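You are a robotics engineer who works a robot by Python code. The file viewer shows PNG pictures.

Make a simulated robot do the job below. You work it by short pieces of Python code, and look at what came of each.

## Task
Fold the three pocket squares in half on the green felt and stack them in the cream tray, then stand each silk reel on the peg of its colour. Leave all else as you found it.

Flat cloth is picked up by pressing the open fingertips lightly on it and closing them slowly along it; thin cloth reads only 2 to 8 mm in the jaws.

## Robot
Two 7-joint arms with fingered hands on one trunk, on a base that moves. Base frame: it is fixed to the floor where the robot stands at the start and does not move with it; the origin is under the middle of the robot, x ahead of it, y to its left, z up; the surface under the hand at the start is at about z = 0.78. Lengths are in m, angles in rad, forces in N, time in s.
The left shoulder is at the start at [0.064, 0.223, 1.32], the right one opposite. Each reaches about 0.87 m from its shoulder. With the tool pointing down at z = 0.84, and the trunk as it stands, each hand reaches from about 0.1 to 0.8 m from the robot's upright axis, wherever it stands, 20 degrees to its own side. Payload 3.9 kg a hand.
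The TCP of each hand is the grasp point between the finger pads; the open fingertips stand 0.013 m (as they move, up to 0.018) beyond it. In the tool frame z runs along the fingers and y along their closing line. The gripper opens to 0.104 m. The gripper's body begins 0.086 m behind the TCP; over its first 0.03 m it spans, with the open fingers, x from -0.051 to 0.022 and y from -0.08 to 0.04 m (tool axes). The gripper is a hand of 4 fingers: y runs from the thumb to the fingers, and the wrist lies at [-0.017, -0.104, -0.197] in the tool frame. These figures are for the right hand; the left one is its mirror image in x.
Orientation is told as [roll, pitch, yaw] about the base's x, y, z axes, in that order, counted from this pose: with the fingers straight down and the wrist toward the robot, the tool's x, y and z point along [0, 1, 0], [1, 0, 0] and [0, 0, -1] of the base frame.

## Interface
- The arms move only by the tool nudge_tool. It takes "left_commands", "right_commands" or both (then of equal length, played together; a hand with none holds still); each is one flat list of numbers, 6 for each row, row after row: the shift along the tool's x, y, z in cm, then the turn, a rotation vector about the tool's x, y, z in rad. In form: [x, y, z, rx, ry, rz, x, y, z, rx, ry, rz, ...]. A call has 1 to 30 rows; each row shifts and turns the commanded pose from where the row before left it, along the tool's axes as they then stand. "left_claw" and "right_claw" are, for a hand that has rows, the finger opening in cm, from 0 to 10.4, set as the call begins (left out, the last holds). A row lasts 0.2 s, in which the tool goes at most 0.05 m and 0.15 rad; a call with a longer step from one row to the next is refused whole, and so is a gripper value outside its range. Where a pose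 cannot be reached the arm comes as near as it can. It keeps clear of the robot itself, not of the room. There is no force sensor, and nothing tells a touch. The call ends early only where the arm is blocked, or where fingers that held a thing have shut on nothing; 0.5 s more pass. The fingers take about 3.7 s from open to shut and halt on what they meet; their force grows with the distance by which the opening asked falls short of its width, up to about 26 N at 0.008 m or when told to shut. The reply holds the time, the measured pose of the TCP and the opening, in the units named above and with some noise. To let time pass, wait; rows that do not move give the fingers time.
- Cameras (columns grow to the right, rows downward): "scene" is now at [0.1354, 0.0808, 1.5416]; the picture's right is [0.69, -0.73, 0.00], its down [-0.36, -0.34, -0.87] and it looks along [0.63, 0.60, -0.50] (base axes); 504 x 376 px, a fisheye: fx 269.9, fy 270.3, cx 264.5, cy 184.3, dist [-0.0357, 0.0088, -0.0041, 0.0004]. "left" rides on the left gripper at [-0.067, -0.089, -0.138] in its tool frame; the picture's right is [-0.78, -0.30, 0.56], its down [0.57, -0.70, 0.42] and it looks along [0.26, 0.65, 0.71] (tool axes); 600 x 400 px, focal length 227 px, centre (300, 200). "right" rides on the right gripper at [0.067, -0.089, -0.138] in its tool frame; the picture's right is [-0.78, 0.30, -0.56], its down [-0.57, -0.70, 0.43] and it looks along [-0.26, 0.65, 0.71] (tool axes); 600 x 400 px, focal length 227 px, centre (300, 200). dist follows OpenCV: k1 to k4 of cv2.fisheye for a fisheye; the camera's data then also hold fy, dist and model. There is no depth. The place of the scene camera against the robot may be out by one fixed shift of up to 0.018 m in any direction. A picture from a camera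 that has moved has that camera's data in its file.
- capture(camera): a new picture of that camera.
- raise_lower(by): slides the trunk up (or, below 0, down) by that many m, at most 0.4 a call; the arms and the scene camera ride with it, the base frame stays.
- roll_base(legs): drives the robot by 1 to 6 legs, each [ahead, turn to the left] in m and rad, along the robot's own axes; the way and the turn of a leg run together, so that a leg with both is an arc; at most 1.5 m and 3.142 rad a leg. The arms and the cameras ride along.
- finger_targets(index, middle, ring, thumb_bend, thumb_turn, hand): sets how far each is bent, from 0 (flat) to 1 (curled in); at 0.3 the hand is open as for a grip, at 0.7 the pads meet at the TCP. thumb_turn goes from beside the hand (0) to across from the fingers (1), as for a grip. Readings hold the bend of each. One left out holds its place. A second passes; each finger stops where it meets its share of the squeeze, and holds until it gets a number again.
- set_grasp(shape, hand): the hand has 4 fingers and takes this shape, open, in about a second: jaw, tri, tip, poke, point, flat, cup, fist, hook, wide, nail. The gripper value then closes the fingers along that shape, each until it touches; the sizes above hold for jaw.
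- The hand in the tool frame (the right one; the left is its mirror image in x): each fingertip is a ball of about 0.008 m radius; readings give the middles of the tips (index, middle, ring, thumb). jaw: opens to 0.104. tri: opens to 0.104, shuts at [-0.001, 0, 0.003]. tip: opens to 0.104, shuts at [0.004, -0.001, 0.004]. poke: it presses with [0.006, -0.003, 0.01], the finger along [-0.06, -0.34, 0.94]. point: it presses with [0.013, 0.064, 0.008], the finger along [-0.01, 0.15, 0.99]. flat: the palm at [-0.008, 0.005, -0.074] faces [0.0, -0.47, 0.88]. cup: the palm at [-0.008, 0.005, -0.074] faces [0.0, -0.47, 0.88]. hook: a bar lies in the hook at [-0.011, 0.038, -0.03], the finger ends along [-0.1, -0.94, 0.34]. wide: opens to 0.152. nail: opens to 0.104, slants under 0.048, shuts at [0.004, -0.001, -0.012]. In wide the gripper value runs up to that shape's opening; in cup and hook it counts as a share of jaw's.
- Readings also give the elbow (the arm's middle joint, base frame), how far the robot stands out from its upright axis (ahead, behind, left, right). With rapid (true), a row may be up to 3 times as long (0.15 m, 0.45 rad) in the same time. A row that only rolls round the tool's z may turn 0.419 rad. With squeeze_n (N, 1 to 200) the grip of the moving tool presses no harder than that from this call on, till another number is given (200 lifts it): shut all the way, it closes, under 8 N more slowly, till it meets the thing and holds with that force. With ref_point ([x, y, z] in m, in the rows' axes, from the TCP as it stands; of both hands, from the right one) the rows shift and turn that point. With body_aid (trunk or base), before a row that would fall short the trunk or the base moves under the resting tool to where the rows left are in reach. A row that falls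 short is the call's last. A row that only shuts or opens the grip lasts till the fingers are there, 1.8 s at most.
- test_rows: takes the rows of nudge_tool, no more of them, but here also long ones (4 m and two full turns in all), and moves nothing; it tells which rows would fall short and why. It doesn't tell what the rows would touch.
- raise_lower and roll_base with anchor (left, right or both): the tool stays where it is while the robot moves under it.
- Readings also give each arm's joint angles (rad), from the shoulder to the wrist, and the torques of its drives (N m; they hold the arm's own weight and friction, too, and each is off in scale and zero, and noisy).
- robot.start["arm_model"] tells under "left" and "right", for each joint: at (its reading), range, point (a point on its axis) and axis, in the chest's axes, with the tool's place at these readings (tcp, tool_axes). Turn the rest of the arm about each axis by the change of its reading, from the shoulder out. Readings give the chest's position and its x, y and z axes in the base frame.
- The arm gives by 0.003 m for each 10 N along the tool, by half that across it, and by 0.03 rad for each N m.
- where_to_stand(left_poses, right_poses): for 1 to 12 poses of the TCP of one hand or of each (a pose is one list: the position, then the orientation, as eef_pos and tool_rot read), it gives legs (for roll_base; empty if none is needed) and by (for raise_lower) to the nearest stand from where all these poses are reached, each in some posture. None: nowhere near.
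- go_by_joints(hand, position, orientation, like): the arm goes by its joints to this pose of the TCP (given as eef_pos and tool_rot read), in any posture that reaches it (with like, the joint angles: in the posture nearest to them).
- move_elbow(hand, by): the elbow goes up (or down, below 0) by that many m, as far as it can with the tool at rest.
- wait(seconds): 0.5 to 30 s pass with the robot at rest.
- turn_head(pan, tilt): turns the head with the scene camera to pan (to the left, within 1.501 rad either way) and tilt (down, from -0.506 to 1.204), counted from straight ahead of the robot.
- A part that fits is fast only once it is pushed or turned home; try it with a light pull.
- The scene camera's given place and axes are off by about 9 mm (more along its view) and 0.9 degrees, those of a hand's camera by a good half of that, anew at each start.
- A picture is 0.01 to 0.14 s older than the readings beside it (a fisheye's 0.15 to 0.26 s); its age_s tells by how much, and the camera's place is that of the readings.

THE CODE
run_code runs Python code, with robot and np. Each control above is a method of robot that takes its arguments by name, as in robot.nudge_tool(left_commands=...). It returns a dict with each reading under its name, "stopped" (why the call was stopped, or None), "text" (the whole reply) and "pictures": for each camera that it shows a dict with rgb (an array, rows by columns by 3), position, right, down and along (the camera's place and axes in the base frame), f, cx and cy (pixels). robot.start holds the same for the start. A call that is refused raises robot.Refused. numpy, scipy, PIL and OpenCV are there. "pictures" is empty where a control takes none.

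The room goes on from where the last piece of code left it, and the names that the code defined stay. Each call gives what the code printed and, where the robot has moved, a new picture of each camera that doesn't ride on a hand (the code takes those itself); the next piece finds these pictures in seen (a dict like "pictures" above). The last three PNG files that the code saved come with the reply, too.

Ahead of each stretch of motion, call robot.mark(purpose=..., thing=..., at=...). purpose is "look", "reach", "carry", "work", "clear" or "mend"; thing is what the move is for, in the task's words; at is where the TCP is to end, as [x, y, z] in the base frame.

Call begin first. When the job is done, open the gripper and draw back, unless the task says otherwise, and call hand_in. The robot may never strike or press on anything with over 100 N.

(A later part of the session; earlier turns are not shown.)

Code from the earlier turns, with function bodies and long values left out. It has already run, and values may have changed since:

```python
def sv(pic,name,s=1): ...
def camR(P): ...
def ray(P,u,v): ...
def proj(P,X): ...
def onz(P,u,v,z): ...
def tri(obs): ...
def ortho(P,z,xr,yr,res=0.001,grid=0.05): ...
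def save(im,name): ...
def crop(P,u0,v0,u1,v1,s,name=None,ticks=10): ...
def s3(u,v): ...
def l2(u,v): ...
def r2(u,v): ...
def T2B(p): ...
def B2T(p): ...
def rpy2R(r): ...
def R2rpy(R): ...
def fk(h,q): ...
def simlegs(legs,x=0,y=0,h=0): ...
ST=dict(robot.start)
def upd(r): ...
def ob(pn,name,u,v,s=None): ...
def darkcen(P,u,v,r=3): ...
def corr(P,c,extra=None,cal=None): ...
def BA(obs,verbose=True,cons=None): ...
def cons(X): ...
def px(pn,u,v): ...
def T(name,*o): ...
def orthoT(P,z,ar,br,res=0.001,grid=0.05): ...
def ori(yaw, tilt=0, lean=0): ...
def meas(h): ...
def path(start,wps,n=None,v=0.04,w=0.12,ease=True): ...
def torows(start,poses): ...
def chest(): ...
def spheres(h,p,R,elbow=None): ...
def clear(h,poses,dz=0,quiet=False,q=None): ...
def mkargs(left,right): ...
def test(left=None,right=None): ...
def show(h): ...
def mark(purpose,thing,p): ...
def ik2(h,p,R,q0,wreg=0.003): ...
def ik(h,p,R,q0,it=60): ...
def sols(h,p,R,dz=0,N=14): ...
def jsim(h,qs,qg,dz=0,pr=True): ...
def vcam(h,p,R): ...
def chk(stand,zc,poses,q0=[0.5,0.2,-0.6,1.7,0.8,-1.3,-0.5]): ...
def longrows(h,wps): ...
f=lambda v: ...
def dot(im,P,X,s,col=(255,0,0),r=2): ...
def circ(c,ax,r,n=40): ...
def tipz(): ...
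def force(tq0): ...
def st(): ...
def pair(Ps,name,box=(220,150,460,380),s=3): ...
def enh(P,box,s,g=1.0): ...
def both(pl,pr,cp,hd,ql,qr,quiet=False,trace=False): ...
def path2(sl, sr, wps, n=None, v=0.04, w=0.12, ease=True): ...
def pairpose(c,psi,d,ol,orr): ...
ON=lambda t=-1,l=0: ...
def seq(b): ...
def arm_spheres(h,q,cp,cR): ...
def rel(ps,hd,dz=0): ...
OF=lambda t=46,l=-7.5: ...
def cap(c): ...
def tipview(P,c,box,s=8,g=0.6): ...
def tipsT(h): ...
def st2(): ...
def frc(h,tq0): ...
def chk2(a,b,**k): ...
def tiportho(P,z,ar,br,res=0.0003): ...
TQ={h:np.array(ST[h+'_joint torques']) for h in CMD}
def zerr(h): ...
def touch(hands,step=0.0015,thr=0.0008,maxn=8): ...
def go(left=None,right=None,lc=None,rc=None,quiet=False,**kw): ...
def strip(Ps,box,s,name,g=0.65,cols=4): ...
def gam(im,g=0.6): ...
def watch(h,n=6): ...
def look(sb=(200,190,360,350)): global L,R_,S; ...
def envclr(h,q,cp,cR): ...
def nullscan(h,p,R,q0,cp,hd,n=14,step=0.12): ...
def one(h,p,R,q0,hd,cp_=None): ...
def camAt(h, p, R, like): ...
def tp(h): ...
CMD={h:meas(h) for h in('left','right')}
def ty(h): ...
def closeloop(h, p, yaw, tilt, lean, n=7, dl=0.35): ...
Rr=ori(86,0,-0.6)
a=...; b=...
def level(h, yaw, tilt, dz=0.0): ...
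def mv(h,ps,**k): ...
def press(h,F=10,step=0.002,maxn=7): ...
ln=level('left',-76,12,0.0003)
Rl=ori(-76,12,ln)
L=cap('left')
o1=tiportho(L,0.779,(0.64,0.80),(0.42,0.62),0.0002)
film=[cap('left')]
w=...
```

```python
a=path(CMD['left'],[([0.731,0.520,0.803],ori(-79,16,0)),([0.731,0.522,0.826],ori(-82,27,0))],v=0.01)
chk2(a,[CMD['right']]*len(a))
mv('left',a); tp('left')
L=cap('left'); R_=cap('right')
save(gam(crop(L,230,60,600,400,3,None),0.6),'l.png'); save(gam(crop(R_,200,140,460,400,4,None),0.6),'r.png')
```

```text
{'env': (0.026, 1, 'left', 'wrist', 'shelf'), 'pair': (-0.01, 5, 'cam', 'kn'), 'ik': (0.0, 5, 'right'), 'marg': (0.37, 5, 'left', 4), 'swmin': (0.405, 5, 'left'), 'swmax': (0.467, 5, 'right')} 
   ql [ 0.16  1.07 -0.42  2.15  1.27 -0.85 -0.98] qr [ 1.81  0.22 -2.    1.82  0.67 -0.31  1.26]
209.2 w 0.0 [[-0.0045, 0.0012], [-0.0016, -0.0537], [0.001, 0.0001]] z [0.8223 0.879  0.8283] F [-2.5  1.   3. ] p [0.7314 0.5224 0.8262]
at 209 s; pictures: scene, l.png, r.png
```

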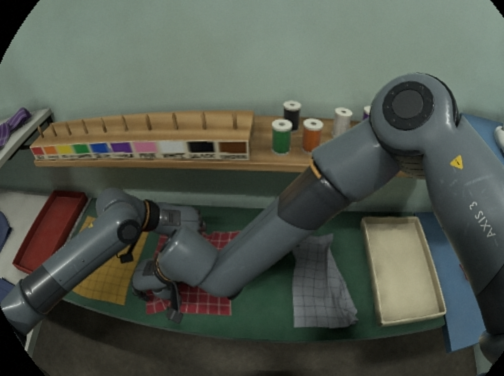

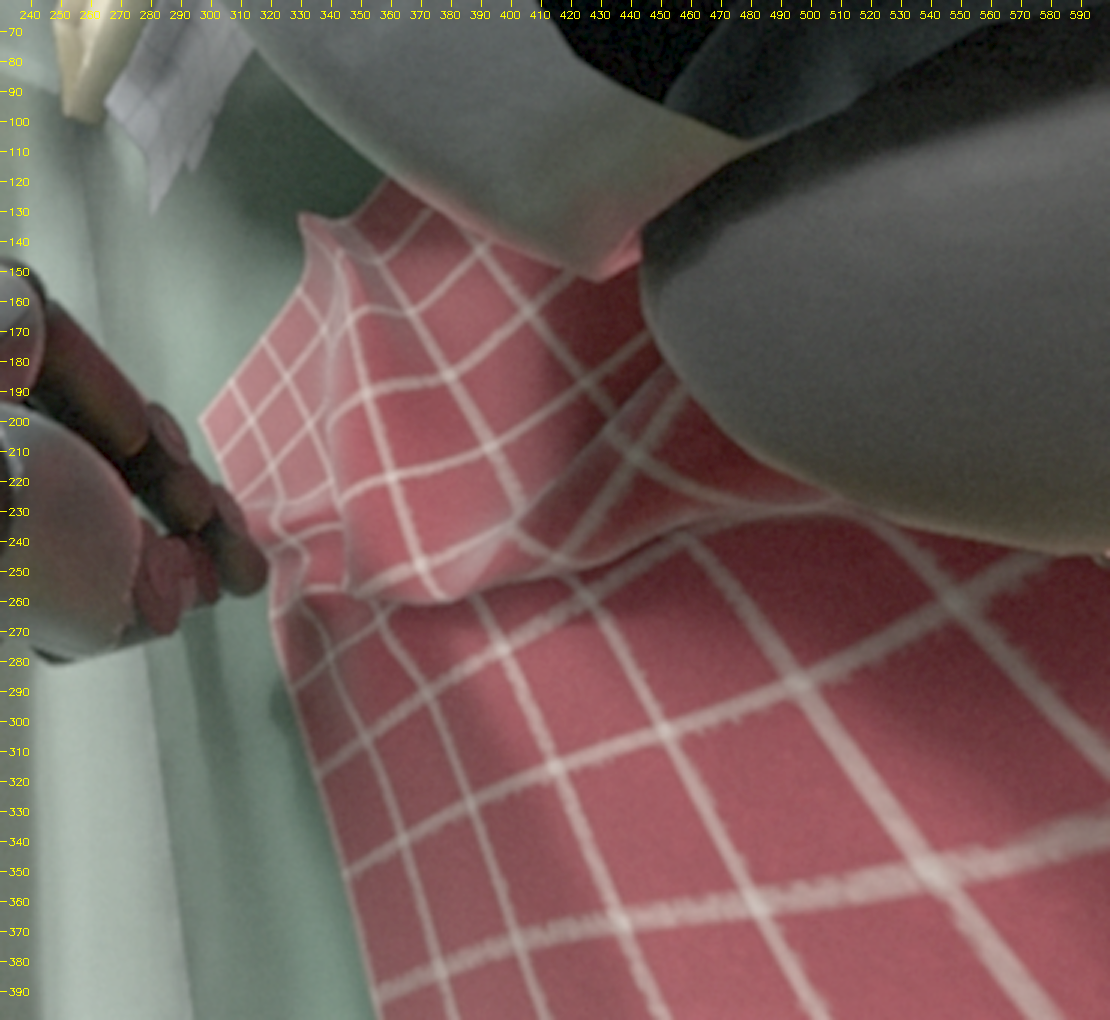

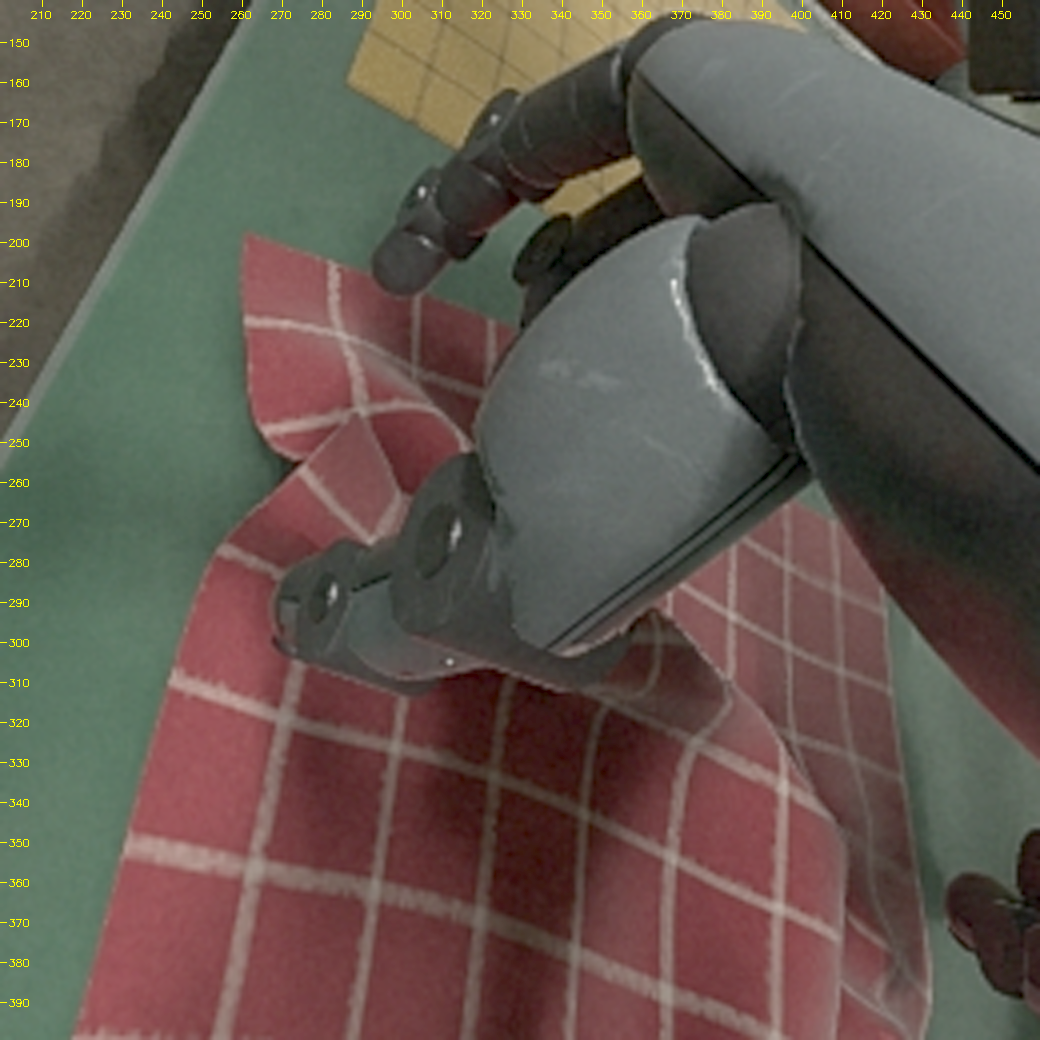

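```python
show('right'); show('left')
def safe(a,b,env=0.006,pair=0.006):
    n=max(len(x) for x in (a,b) if x is not None)
    a_=list(a) if a is not None else [CMD['left']]; b_=list(b) if b is not None else [CMD['right']]
    a_+= [a_[-1]]*(n-len(a_)); b_+=[b_[-1]]*(n-len(b_))
    import io,contextlib
    buf=io.StringIO()
    with contextlib.redirect_stdout(buf): chk2(a_,b_)
    txt=buf.getvalue(); W=eval(txt.split('\n')[0]); print(txt.strip())
    return W['env'][0]>=env and W['pair'][0]>=pair and W['ik'][0]<0.003
mark('mend','red pocket square',[0.50,0.50,0.86])
b=path(CMD['right'],[([0.53,0.54,0.825],Rr),([0.50,0.50,0.86],Rr)],v=0.03)
safe(None,b)
mv('right',b)
L=cap('left'); R_=cap('right'); S=cap('scene')
o1=orthoT(L,0.779,(0.50,0.82),(0.37,0.67),0.0004,0.025); o3=orthoT(R_,0.779,(0.50,0.82),(0.37,0.67),0.0004,0.025)
save(gam(np.hstack([o1,o3]),0.6),'o.png'); save(gam(crop(L,280,0,600,400,3,None),0.6),'l.png'); save(gam(crop(R_,260,140,480,400,4,None),0.6),'r.png')
```

```text
right t 209.2 pos [0.5527 0.5656 0.8134] err [-0.0003 -0.0004 -0.0016] rot [-0.002  0.001 -0.   ] w 0.058 tq [14.61, 5.79, 7.15, -2.66, -0.36, 0.16, -0.07]
left t 209.2 pos [0.7314 0.5224 0.8262] err [0.0004 0.0004 0.0002] rot [-0.002 -0.003  0.002] w 0.0 tq [10.19, 5.69, 6.38, 3.8, -0.68, 0.62, 0.16]
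{'env': (0.037, 5, 'left', 'wrist', 'shelf'), 'pair': (-0.007, 0, 'cam', 'kn'), 'ik': (0.0, 5, 'right'), 'marg': (0.31, 5, 'right', 4), 'swmin': (0.372, 5, 'right'), 'swmax': (0.458, 0, 'right')} 
   ql [ 0.15  1.07 -0.41  2.15  1.27 -0.85 -0.98] qr [ 1.84  0.47 -1.96  2.2   0.54 -0.47  1.35]
at 211 s; pictures: scene, o.png, l.png, r.png
```

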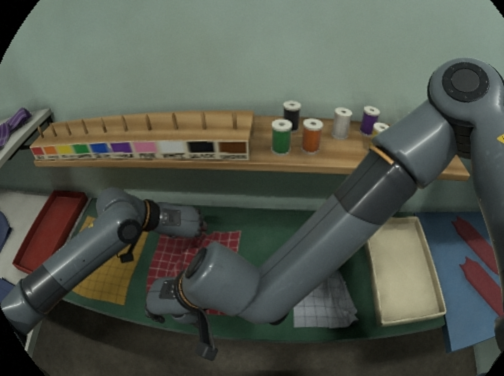

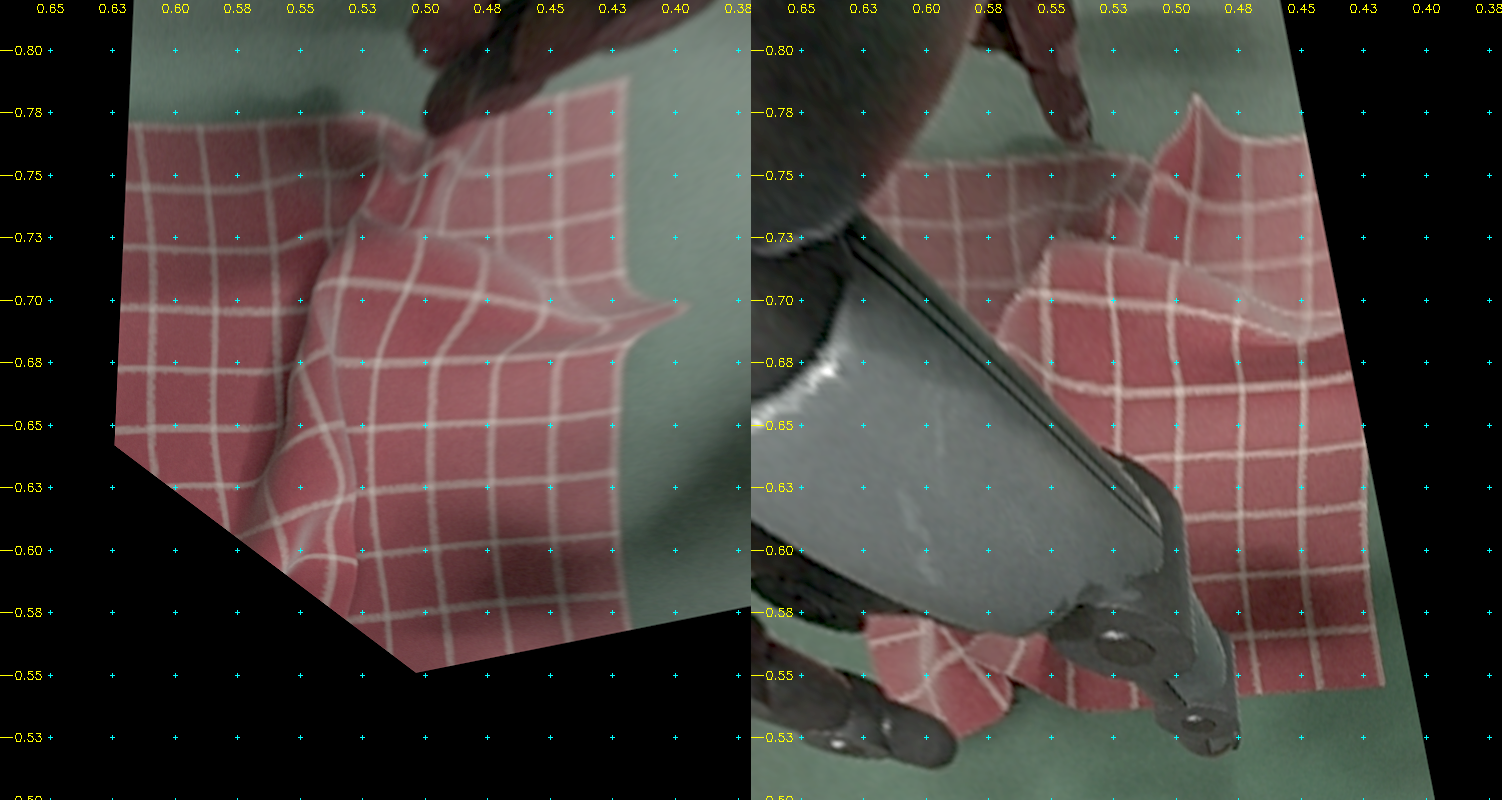

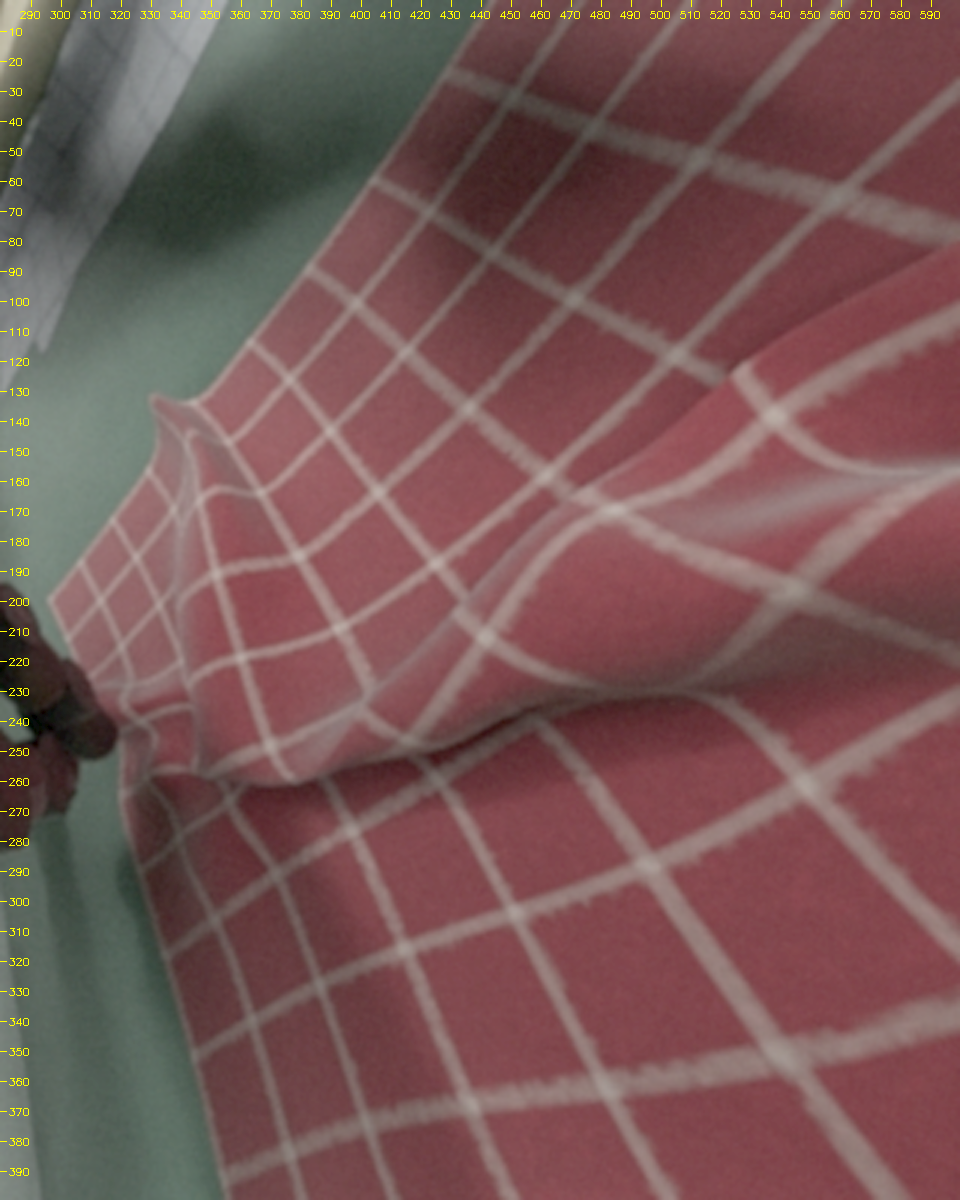

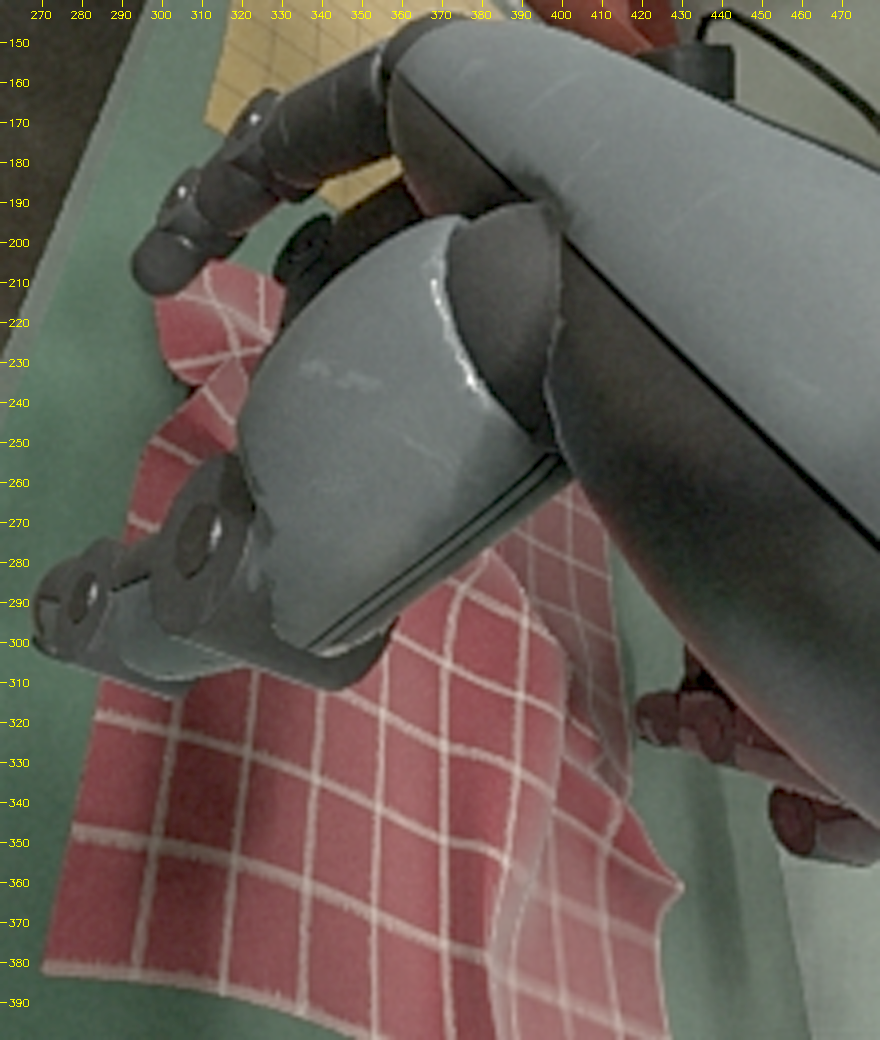

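```python
Lp=L
upd(robot.set_grasp(shape='jaw',hand='left'))
a=path(CMD['left'],[([0.728,0.527,0.815],ori(-80,20,0))],n=8)
if safe(a,None): mv('left',a+[a[-1]]*4,c=4.2)
tp('left')
L=cap('left'); o1=tiportho(L,0.785,(0.62,0.80),(0.42,0.62),0.0002); save(gam(o1,0.6),'o.png'); save(gam(crop(L,270,140,450,330,6,None),0.6),'l.png')
```

```text
{'env': (0.027, 6, 'left', 'wrist', 'shelf'), 'pair': (0.063, 0, 'cam', 'kn'), 'ik': (0.0, 7, 'right'), 'marg': (0.31, 3, 'right', 4), 'swmin': (0.372, 0, 'right'), 'swmax': (0.42, 7, 'left')} 
   ql [ 0.2   1.06 -0.43  2.09  1.34 -0.92 -0.93] qr [ 1.82  0.47 -1.95  2.21  0.56 -0.49  1.31]
215.0 w 0.0416 [[0.029, 0.004], [0.0291, 0.0035], [-0.0296, 0.0031]] z [0.8104 0.8178 0.8107] F [-1.1  0.4  1.7] p [0.7284 0.5273 0.8155]
at 215 s; pictures: scene, o.png, l.png
```

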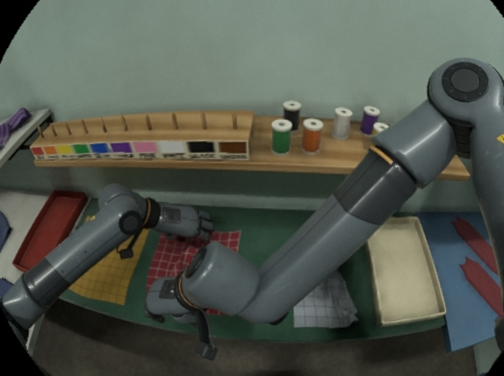

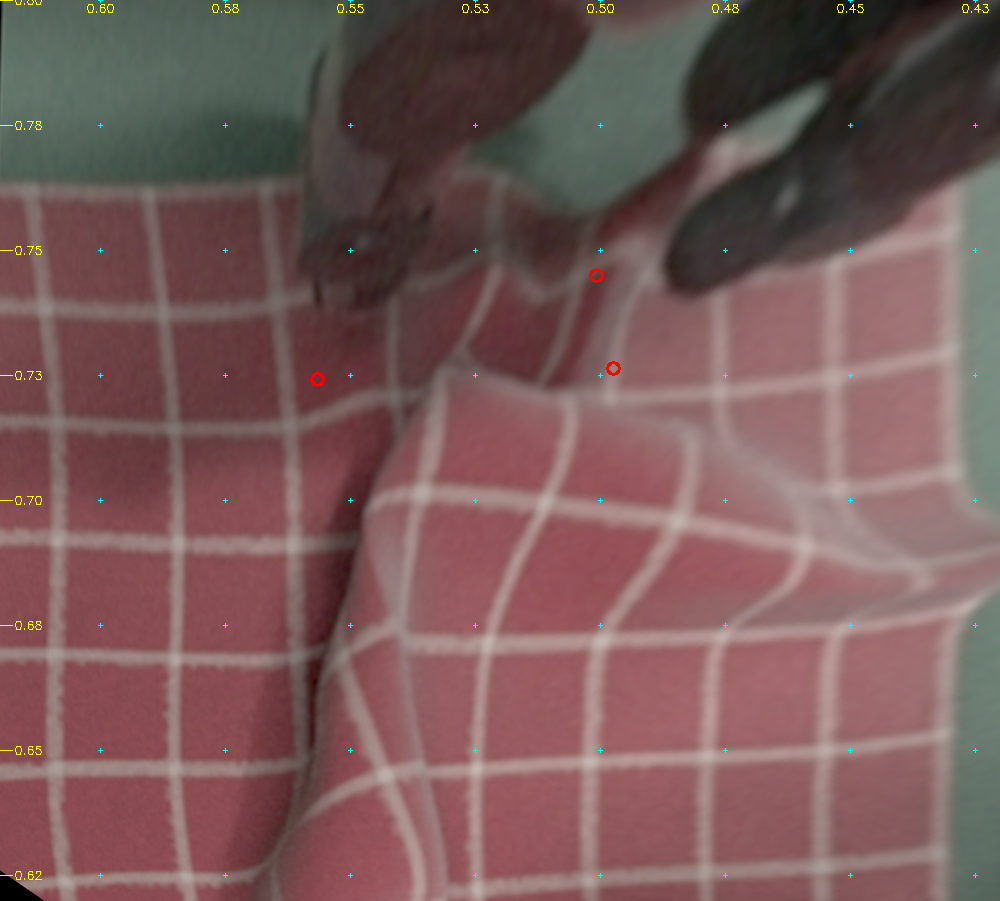

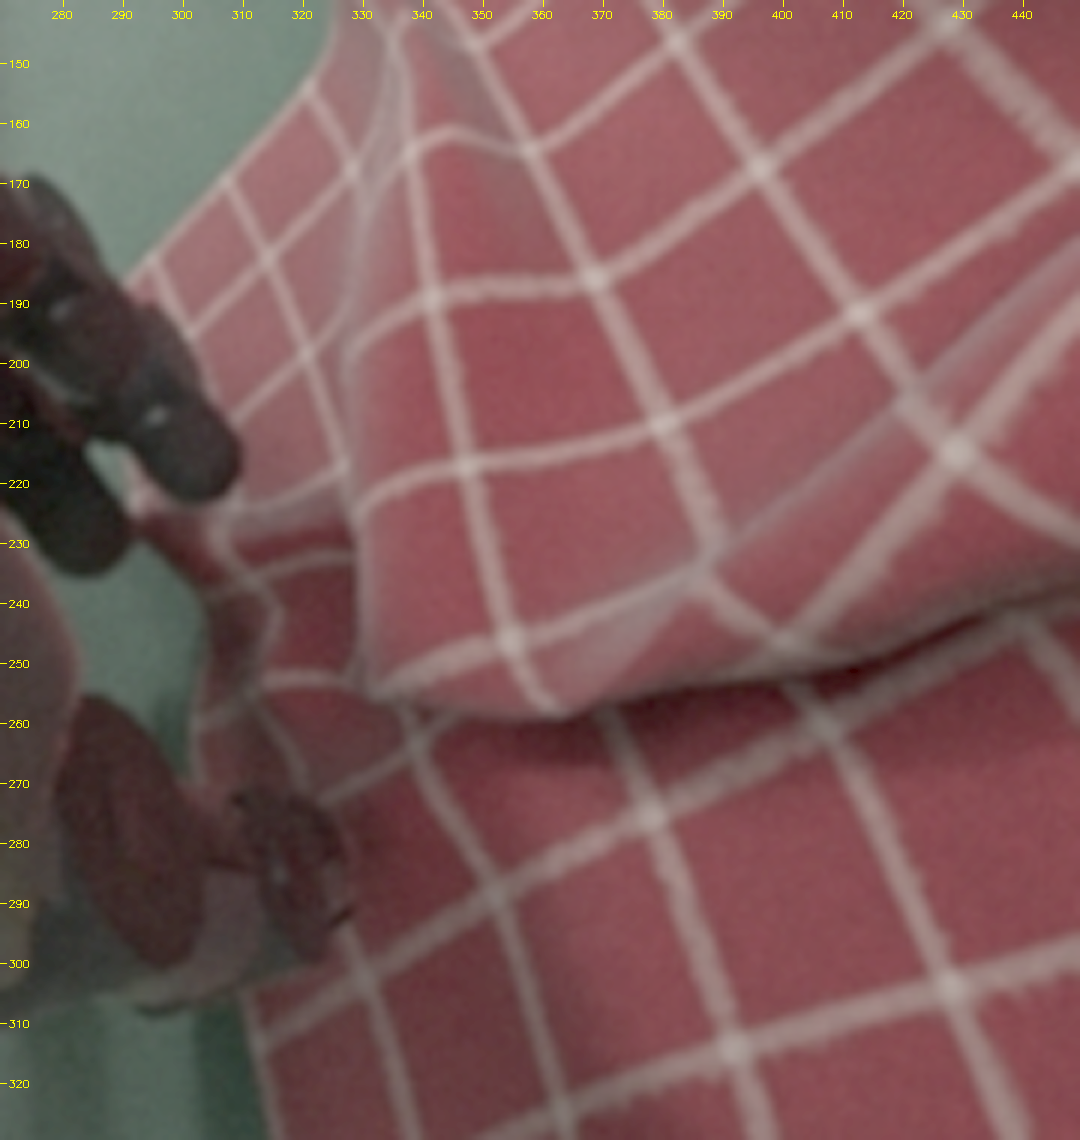

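```python
mark('mend','red pocket square',[0.73,0.521,0.792])
Rl=ori(-78,11,level('left',-78,11,0.0003)); Rr=ori(88,0,-0.8)
a,b=path2(CMD['left'],CMD['right'],[(([0.73,0.523,0.812],ori(-79,15,-0.5)),([0.55,0.555,0.83],Rr)),(([0.731,0.521,0.806],Rl),([0.562,0.566,0.806],Rr))],v=0.02)
if safe(a,b): go(a,b,lc=4.8,rc=6.4)
L=cap('left'); R_=cap('right')
o1=tiportho(L,0.779,(0.62,0.80),(0.42,0.64),0.0003); o2=tiportho(R_,0.779,(0.49,0.67),(0.42,0.66),0.0003); save(gam(np.hstack([o1,o2]),0.6),'o.png')
```

```text
{'env': (0.012, 6, 'left', 'wrist', 'shelf'), 'pair': (0.001, 5, 'cam', 'kn'), 'ik': (0.0, 7, 'right'), 'marg': (0.35, 0, 'right', 4), 'swmin': (0.379, 0, 'right'), 'swmax': (0.476, 7, 'right')} 
   ql [ 0.32  1.01 -0.49  1.99  1.39 -1.04 -0.85] qr [ 1.77  0.22 -2.    1.79  0.72 -0.28  1.15]
at 215 s; pictures: o.png
```

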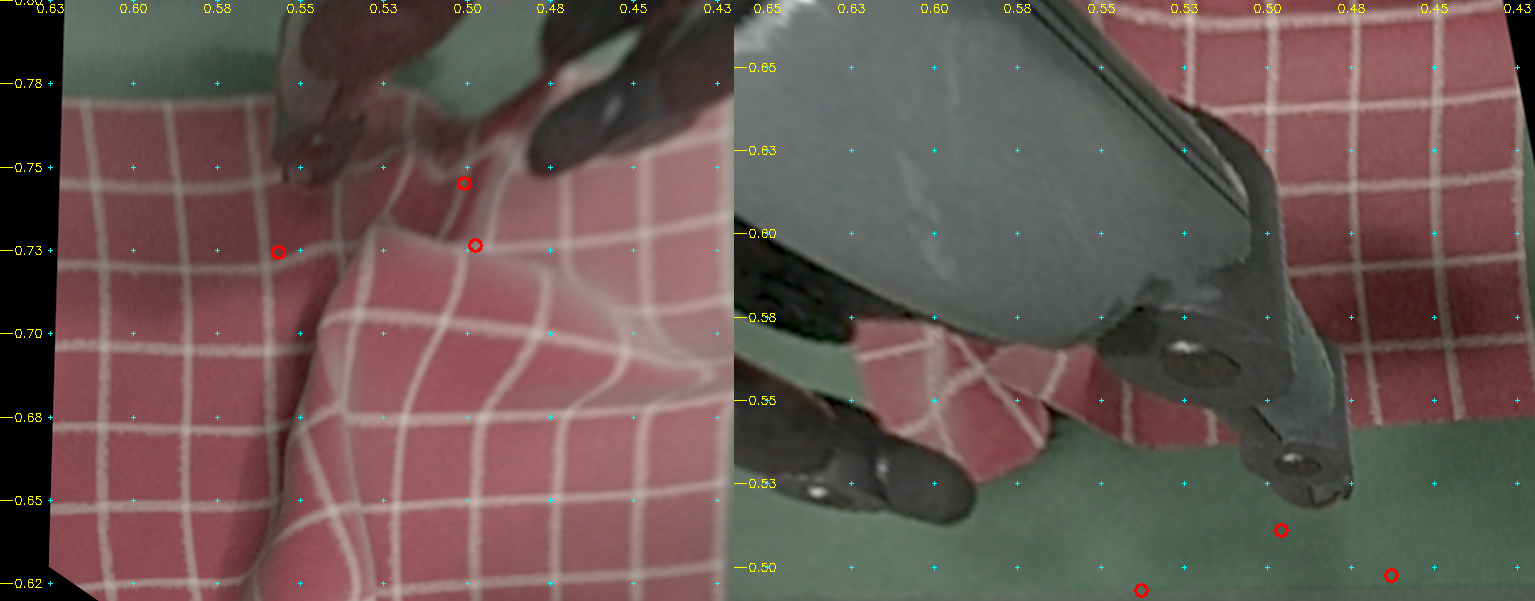

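```python
Rr=ori(88,11,0); Rr=ori(88,11,level('right',88,11,-0.0005)); print(level('right',88,11,-0.0005))
a,b=path2(CMD['left'],CMD['right'],[(([0.73,0.523,0.812],ori(-79,15,-0.5)),([0.55,0.555,0.83],Rr)),(([0.731,0.521,0.806],Rl),([0.562,0.566,0.808],Rr))],v=0.02)
if safe(a,b): go(a,b,lc=4.8,rc=6.4)
L=cap('left'); R_=cap('right')
o1=tiportho(L,0.779,(0.62,0.80),(0.42,0.64),0.0003); o2=tiportho(R_,0.779,(0.49,0.67),(0.42,0.66),0.0003); save(gam(np.hstack([o1,o2]),0.6),'o.png')
```

```text
-2.25
{'env': (0.012, 6, 'left', 'wrist', 'shelf'), 'pair': (0.009, 5, 'cam', 'kn'), 'ik': (0.0, 7, 'right'), 'marg': (0.34, 0, 'right', 4), 'swmin': (0.377, 0, 'right'), 'swmax': (0.453, 7, 'right')} 
   ql [ 0.32  1.01 -0.49  1.99  1.39 -1.04 -0.85] qr [ 1.69  0.24 -1.95  1.85  0.45 -0.51  1.21]
left t 217.1 pos [0.7312 0.5213 0.8059] err [ 0.0002  0.0003 -0.0001] rot [-0.003  0.     0.002] w 0.0462 tq [12.0, 6.16, 7.06, 3.72, -0.44, 0.53, 0.08]
right t 217.1 pos [0.5619 0.5654 0.8058] err [-0.0001 -0.0006 -0.0022] rot [-0.    -0.001 -0.001] w 0.0646 tq [13.92, 5.16, 7.78, -1.87, -0.53, -0.09, -0.02]
at 217 s; pictures: scene, o.png
```

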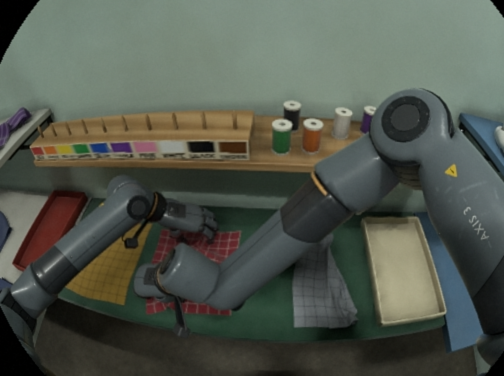

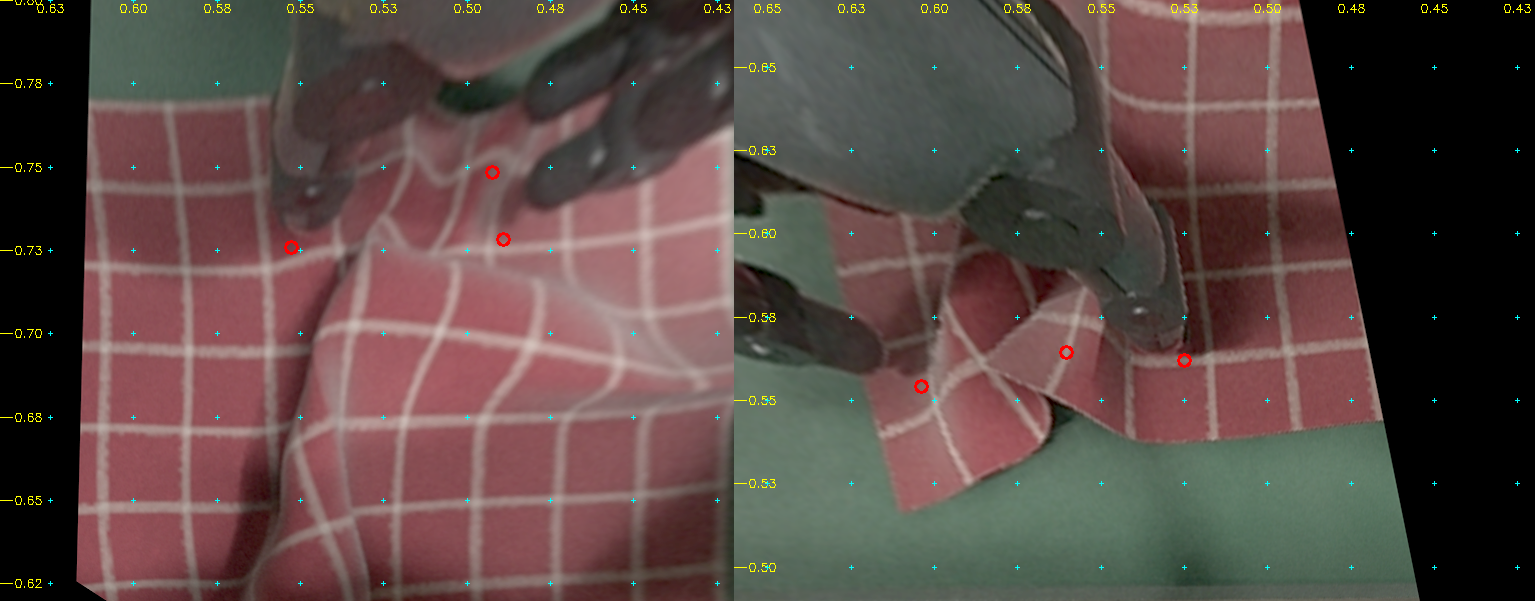

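```python
go(path(CMD['left'],[([0.731,0.521,0.797],Rl)],n=2),path(CMD['right'],[([0.562,0.566,0.80],Rr)],n=2),quiet=True)
for h in('left','right'): TQ[h]=np.array(ST[h+'_joint torques']); tp(h)
def press2(F=10,step=0.002,maxn=7,hands=('left','right')):
    done={h:False for h in hands}
    for i in range(maxn):
        m={h:[(CMD[h][0]-[0,0,step],CMD[h][1])] for h in hands if not done[h]}
        if not m: break
        go(m.get('left'),m.get('right'),quiet=True)
        for h in m:
            print(h,'cmd',CMD[h][0][2].round(4),end=' '); tp(h)
            if zerr(h)>0.0028 or frc(h,TQ[h])[2]>F: done[h]=True
press2()
```

```text
217.8 w 0.0462 [[0.0308, 0.0036], [0.0318, 0.0038], [-0.0317, 0.0026]] z [0.7932 0.7968 0.7937] F [0. 0. 0.] p [0.7321 0.522  0.7974]
217.8 w 0.0646 [[0.0377, 0.0044], [-0.003, -0.0459], [-0.0407, 0.0033]] z [0.7934 0.845  0.7929] F [0. 0. 0.] p [0.5619 0.5649 0.7979]
left cmd 0.795 218.3 w 0.0462 [[0.0308, 0.0036], [0.0318, 0.0038], [-0.0317, 0.0026]] z [0.7914 0.795  0.7919] F [-2.6  0.7  0.8] p [0.7313 0.5217 0.7956]
right cmd 0.798 218.3 w 0.0648 [[0.0377, 0.0044], [-0.003, -0.0459], [-0.0407, 0.0033]] z [0.7927 0.8444 0.7924] F [-0.  -1.3  2.9] p [0.5619 0.5654 0.7973]
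left cmd 0.793 219.0 w 0.0468 [[0.0308, 0.0036], [0.0318, 0.0038], [-0.0317, 0.0026]] z [0.7907 0.7944 0.7913] F [-2.2  1.   4.1] p [0.7313 0.5214 0.795 ]
right cmd 0.796 219.0 w 0.0628 [[0.0377, 0.0044], [-0.003, -0.0459], [-0.0409, 0.0022]] z [0.7915 0.8433 0.7926] F [-0.5 -0.8  5.9] p [0.5612 0.5657 0.7962]
left cmd 0.791 219.6 w 0.0476 [[0.0308, 0.0036], [0.0318, 0.0038], [-0.0338, 0.0036]] z [0.7903 0.7941 0.7898] F [-1.4  0.2  4.6] p [0.731  0.5207 0.7947]
right cmd 0.794 219.6 w 0.0648 [[0.0377, 0.0044], [-0.003, -0.0459], [-0.0427, 0.0031]] z [0.7916 0.8434 0.7918] F [-0.  -0.4  9.7] p [0.561  0.566  0.7963]
right cmd 0.792 220.3 w 0.0548 [[0.0267, 0.0028], [-0.0032, -0.0477], [-0.0389, 0.003]] z [0.7931 0.8451 0.7921] F [-2.4 -5.8 15.6] p [0.5605 0.5655 0.7963]
at 220 s; pictures: scene
```

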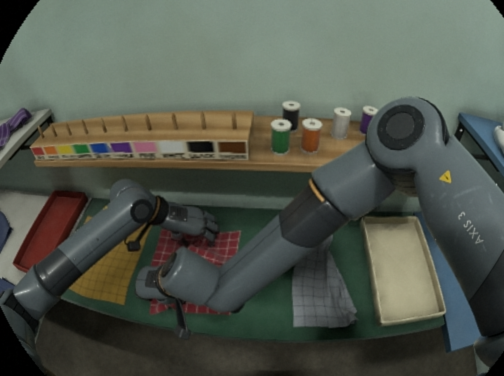

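```python
mark('work','red pocket square',[0.731,0.521,0.79])
ll=level('left',-78,11,0.0003); lr=-2.25
a,b=path2(CMD['left'],CMD['right'],[(([0.731,0.521,0.7895],ori(-78,11,ll+0.6)),([0.562,0.568,0.7925],ori(88,11,lr-0.6)))],n=12,ease=False)
go(a,b,lc=8.8,rc=10.4,quiet=True); tp('left'); tp('right')
L=cap('left'); R_=cap('right')
o1=tiportho(L,0.779,(0.60,0.80),(0.38,0.66),0.0004); o2=tiportho(R_,0.779,(0.49,0.69),(0.40,0.68),0.0004); save(gam(np.hstack([o1,o2]),0.6),'o.png')
```

```text
224.4 w 0.053 [[0.032, 0.0036], [0.0305, 0.0033], [-0.0393, 0.0027]] z [0.7901 0.7945 0.7906] F [-1.7 -0.4  7.7] p [0.732  0.5206 0.7944]
224.4 w 0.1 [[0.0582, 0.0029], [-0.0041, -0.0456], [-0.0599, -0.0005]] z [0.7914 0.84   0.7907] F [ 0.2 -2.3  5.9] p [0.5616 0.5664 0.7935]
Traceback (most recent call last):
  File "code122", line 7, in <module>
    o1=tiportho(L,0.779,(0.60,0.80),(0.38,0.66),0.0004); o2=tiportho(R_,0.779,(0.49,0.69),(0.40,0.68),0.0004); save(gam(np.hstack([o1,o2]),0.6),'o.png')
                                                                                                                        ~~~~~~~~~^^^^^^^^^
ValueError: all the input array dimensions except for the concatenation axis must match exactly, but along dimension 0, the array at index 0 has size 501 and the array at index 1 has size 500
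at 224 s; pictures: scene
```

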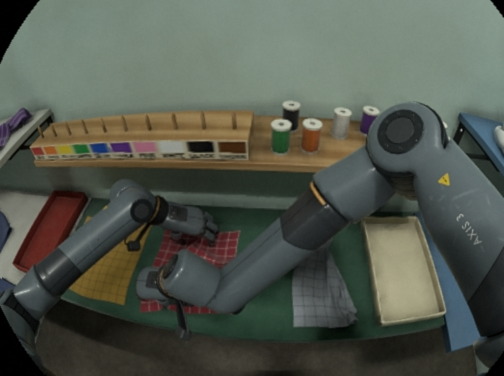

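```python
def hs(*ims):
    H=min(i.shape[0] for i in ims); return np.hstack([i[:H] for i in ims])
tp('left')
L=cap('left'); R_=cap('right')
o1=tiportho(L,0.779,(0.60,0.80),(0.38,0.66),0.0004); o2=tiportho(R_,0.779,(0.49,0.69),(0.40,0.68),0.0004); save(gam(hs(o1,o2),0.6),'o.png')
```

```text
224.4 w 0.053 [[0.032, 0.0036], [0.0305, 0.0033], [-0.0393, 0.0027]] z [0.7901 0.7945 0.7906] F [-1.7 -0.4  7.7] p [0.732  0.5206 0.7944]
at 224 s; pictures: o.png
```

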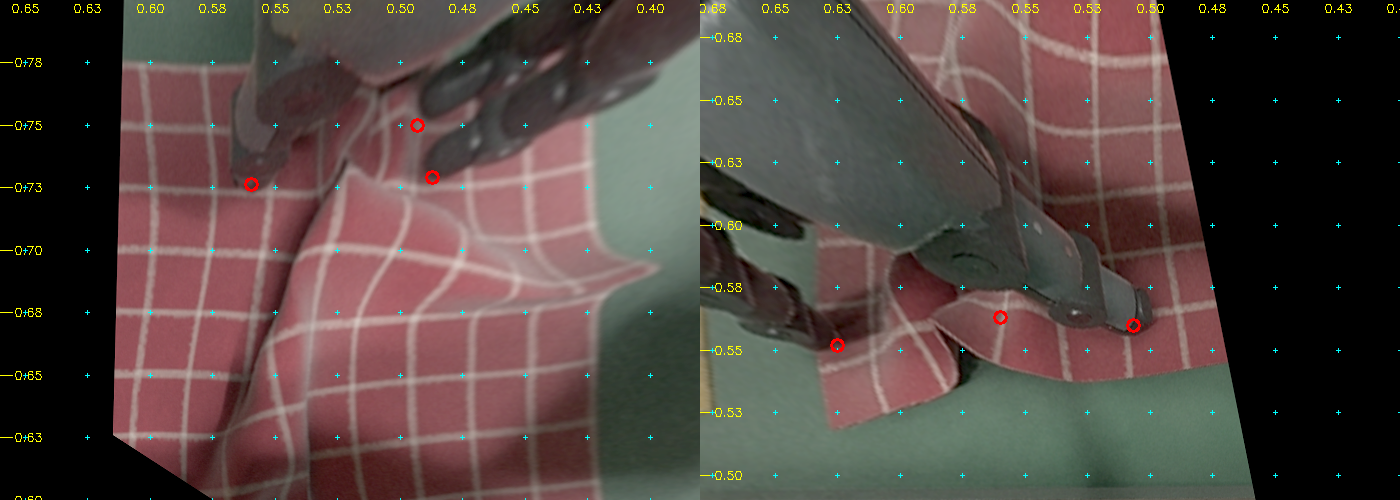

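```python
mark('reach','red pocket square',[0.73,0.528,0.795])
Rl=ori(-80,12,-0.8)
a,b=path2(CMD['left'],CMD['right'],[(([0.731,0.521,0.803],Rl),([0.555,0.56,0.812],Rr)),(([0.731,0.526,0.806],Rl),([0.52,0.53,0.835],Rr))],v=0.012)
if safe(a,b,pair=0.004):
    go(a[:3],b[:3],lc=5.3,quiet=True); go(a[3:]+[a[-1]]*2,b[3:]+[b[-1]]*2,lc=3.6)
upd(robot.set_grasp(shape='jaw',hand='right'))
L=cap('left'); R_=cap('right')
o1=tiportho(L,0.785,(0.62,0.80),(0.42,0.62),0.0002); save(gam(o1,0.6),'o.png'); save(gam(crop(L,270,140,450,330,6,None),0.6),'l.png')
```

```text
{'env': (0.011, 7, 'left', 'wrist', 'shelf'), 'pair': (0.014, 0, 'cam', 'kn'), 'ik': (0.0, 8, 'right'), 'marg': (0.43, 8, 'right', 4), 'swmin': (0.396, 8, 'right'), 'swmax': (0.459, 0, 'right')} 
   ql [ 0.32  1.02 -0.49  1.99  1.41 -1.05 -0.9 ] qr [ 1.7   0.35 -1.92  2.08  0.41 -0.65  1.24]
left t 227.2 pos [0.7319 0.5265 0.8068] err [0.0009 0.0005 0.0008] rot [-0.004 -0.002  0.004] w 0.0366 tq [11.73, 6.2, 6.54, 4.23, -0.56, 0.58, 0.1]
right t 227.2 pos [0.5196 0.5298 0.833 ] err [-0.0004 -0.0002 -0.002 ] rot [-0.001 -0.004 -0.001] w 0.104 tq [13.57, 4.73, 7.17, -1.36, -0.52, 0.08, -0.06]
at 228 s; pictures: scene, o.png, l.png
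```

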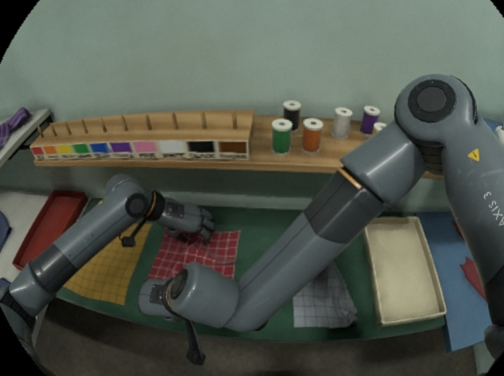

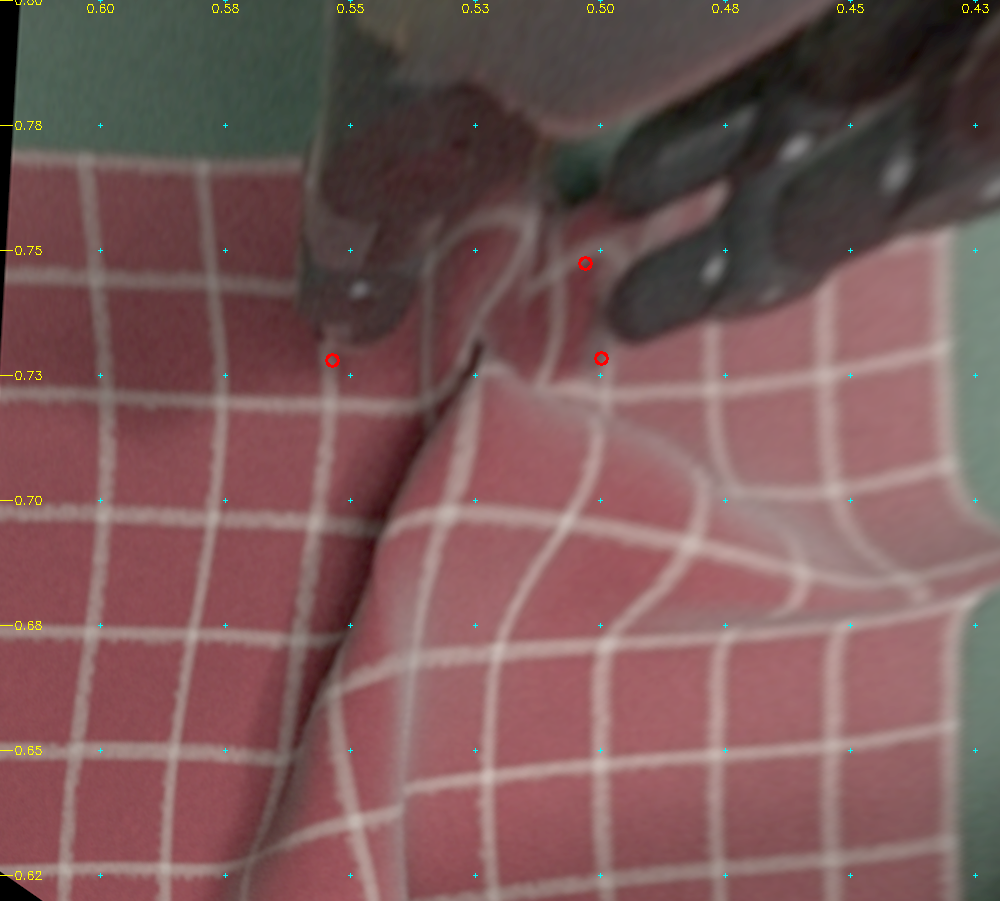

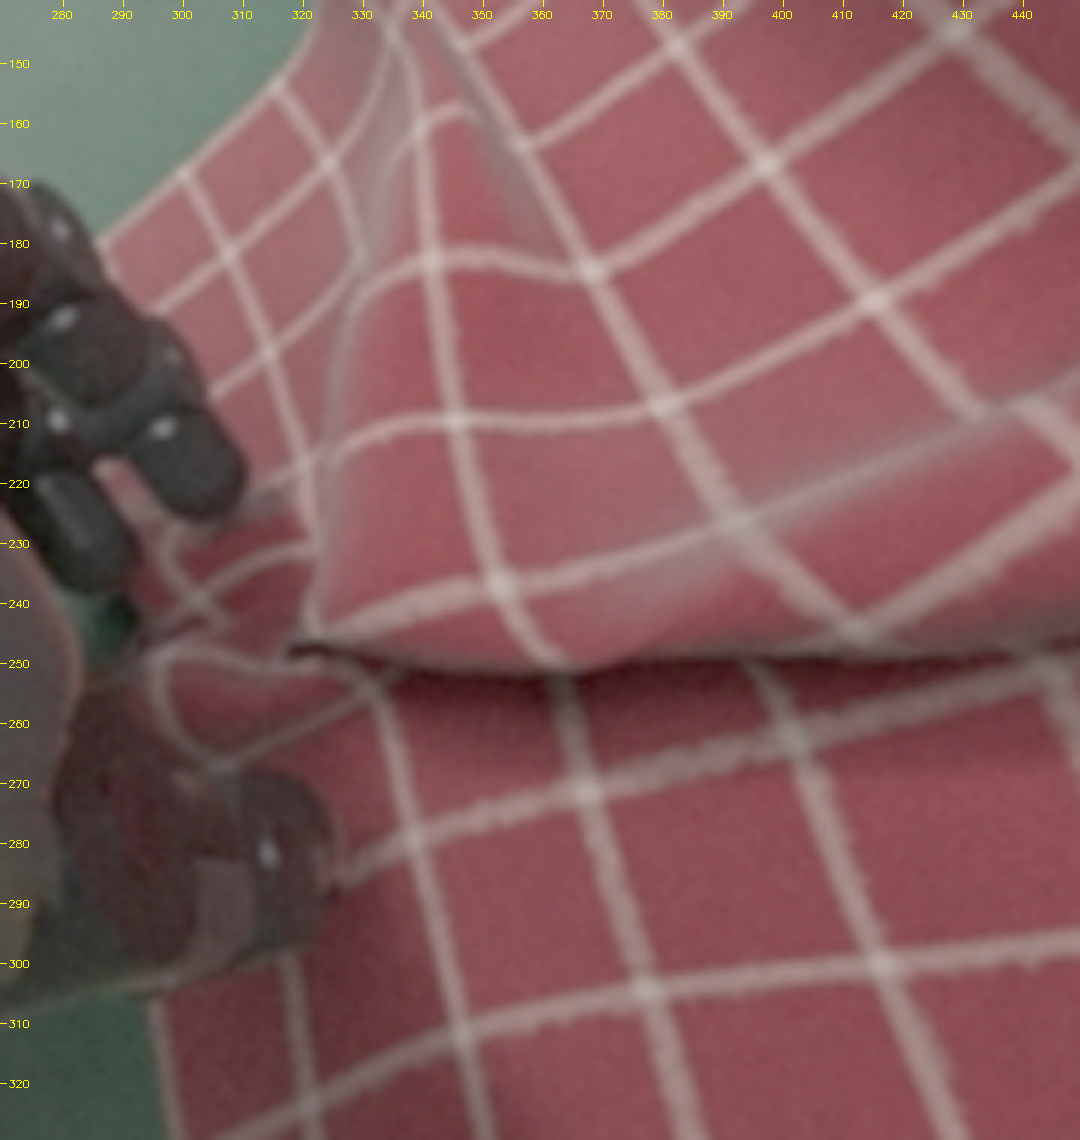

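```python
Rl=ori(-80,15,level('left',-80,15,0.0003))
a=path(CMD['left'],[([0.745,0.526,0.806],Rl),([0.747,0.526,0.7955],Rl)],n=5)
if safe(a,None):
    mv('left',a,c=2.6); tp('left'); film=[cap('left')]
    mark('work','red pocket square',[0.747,0.526,0.794])
    mv('left',[(np.array([0.747,0.526,0.7935]),Rl)],c=0); tp('left'); film.append(cap('left'))
    w=ST['left_grip_width']
    for i in range(4):
        upd(robot.wait(seconds=0.5)); tp('left'); film.append(cap('left'))
        if abs(ST['left_grip_width']-w)<0.001 and i>0: break
        w=ST['left_grip_width']
    strip(film,(260,170,400,320),3,'f.png',g=0.6,cols=3)
```

```text
{'env': (0.012, 0, 'left', 'wrist', 'shelf'), 'pair': (0.058, 0, 'cam', 'kn'), 'ik': (0.0, 4, 'right'), 'marg': (0.43, 3, 'right', 4), 'swmin': (0.395, 0, 'right'), 'swmax': (0.457, 4, 'left')} 
   ql [ 0.31  0.99 -0.49  1.93  1.42 -1.   -0.98] qr [ 1.76  0.34 -1.96  2.08  0.38 -0.61  1.32]
229.6 w 0.0258 [[0.0206, 0.0035], [0.0218, 0.0043], [-0.0212, 0.0036]] z [0.7915 0.7958 0.7904] F [-2.3 -0.   0.1] p [0.7472 0.5267 0.7956]
230.3 w 0.0106 [[0.0153, 0.0041], [0.0126, 0.004], [-0.0174, 0.0034]] z [0.7907 0.7957 0.7914] F [-3.1  0.9  4.3] p [0.7473 0.5263 0.7958]
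230.8 w 0.0 [[0.0073, 0.0056], [0.0053, 0.0048], [-0.0096, 0.0035]] z [0.7892 0.7944 0.7918] F [-2.5 -1.2  4.4] p [0.7475 0.5244 0.7959]
231.4 w 0.0 [[0.004, 0.0055], [0.0053, 0.0048], [-0.0096, 0.0035]] z [0.7888 0.7941 0.7915] F [-2.2 -0.2  3.6] p [0.7475 0.5249 0.7956]
at 231 s; pictures: scene, f.png
```

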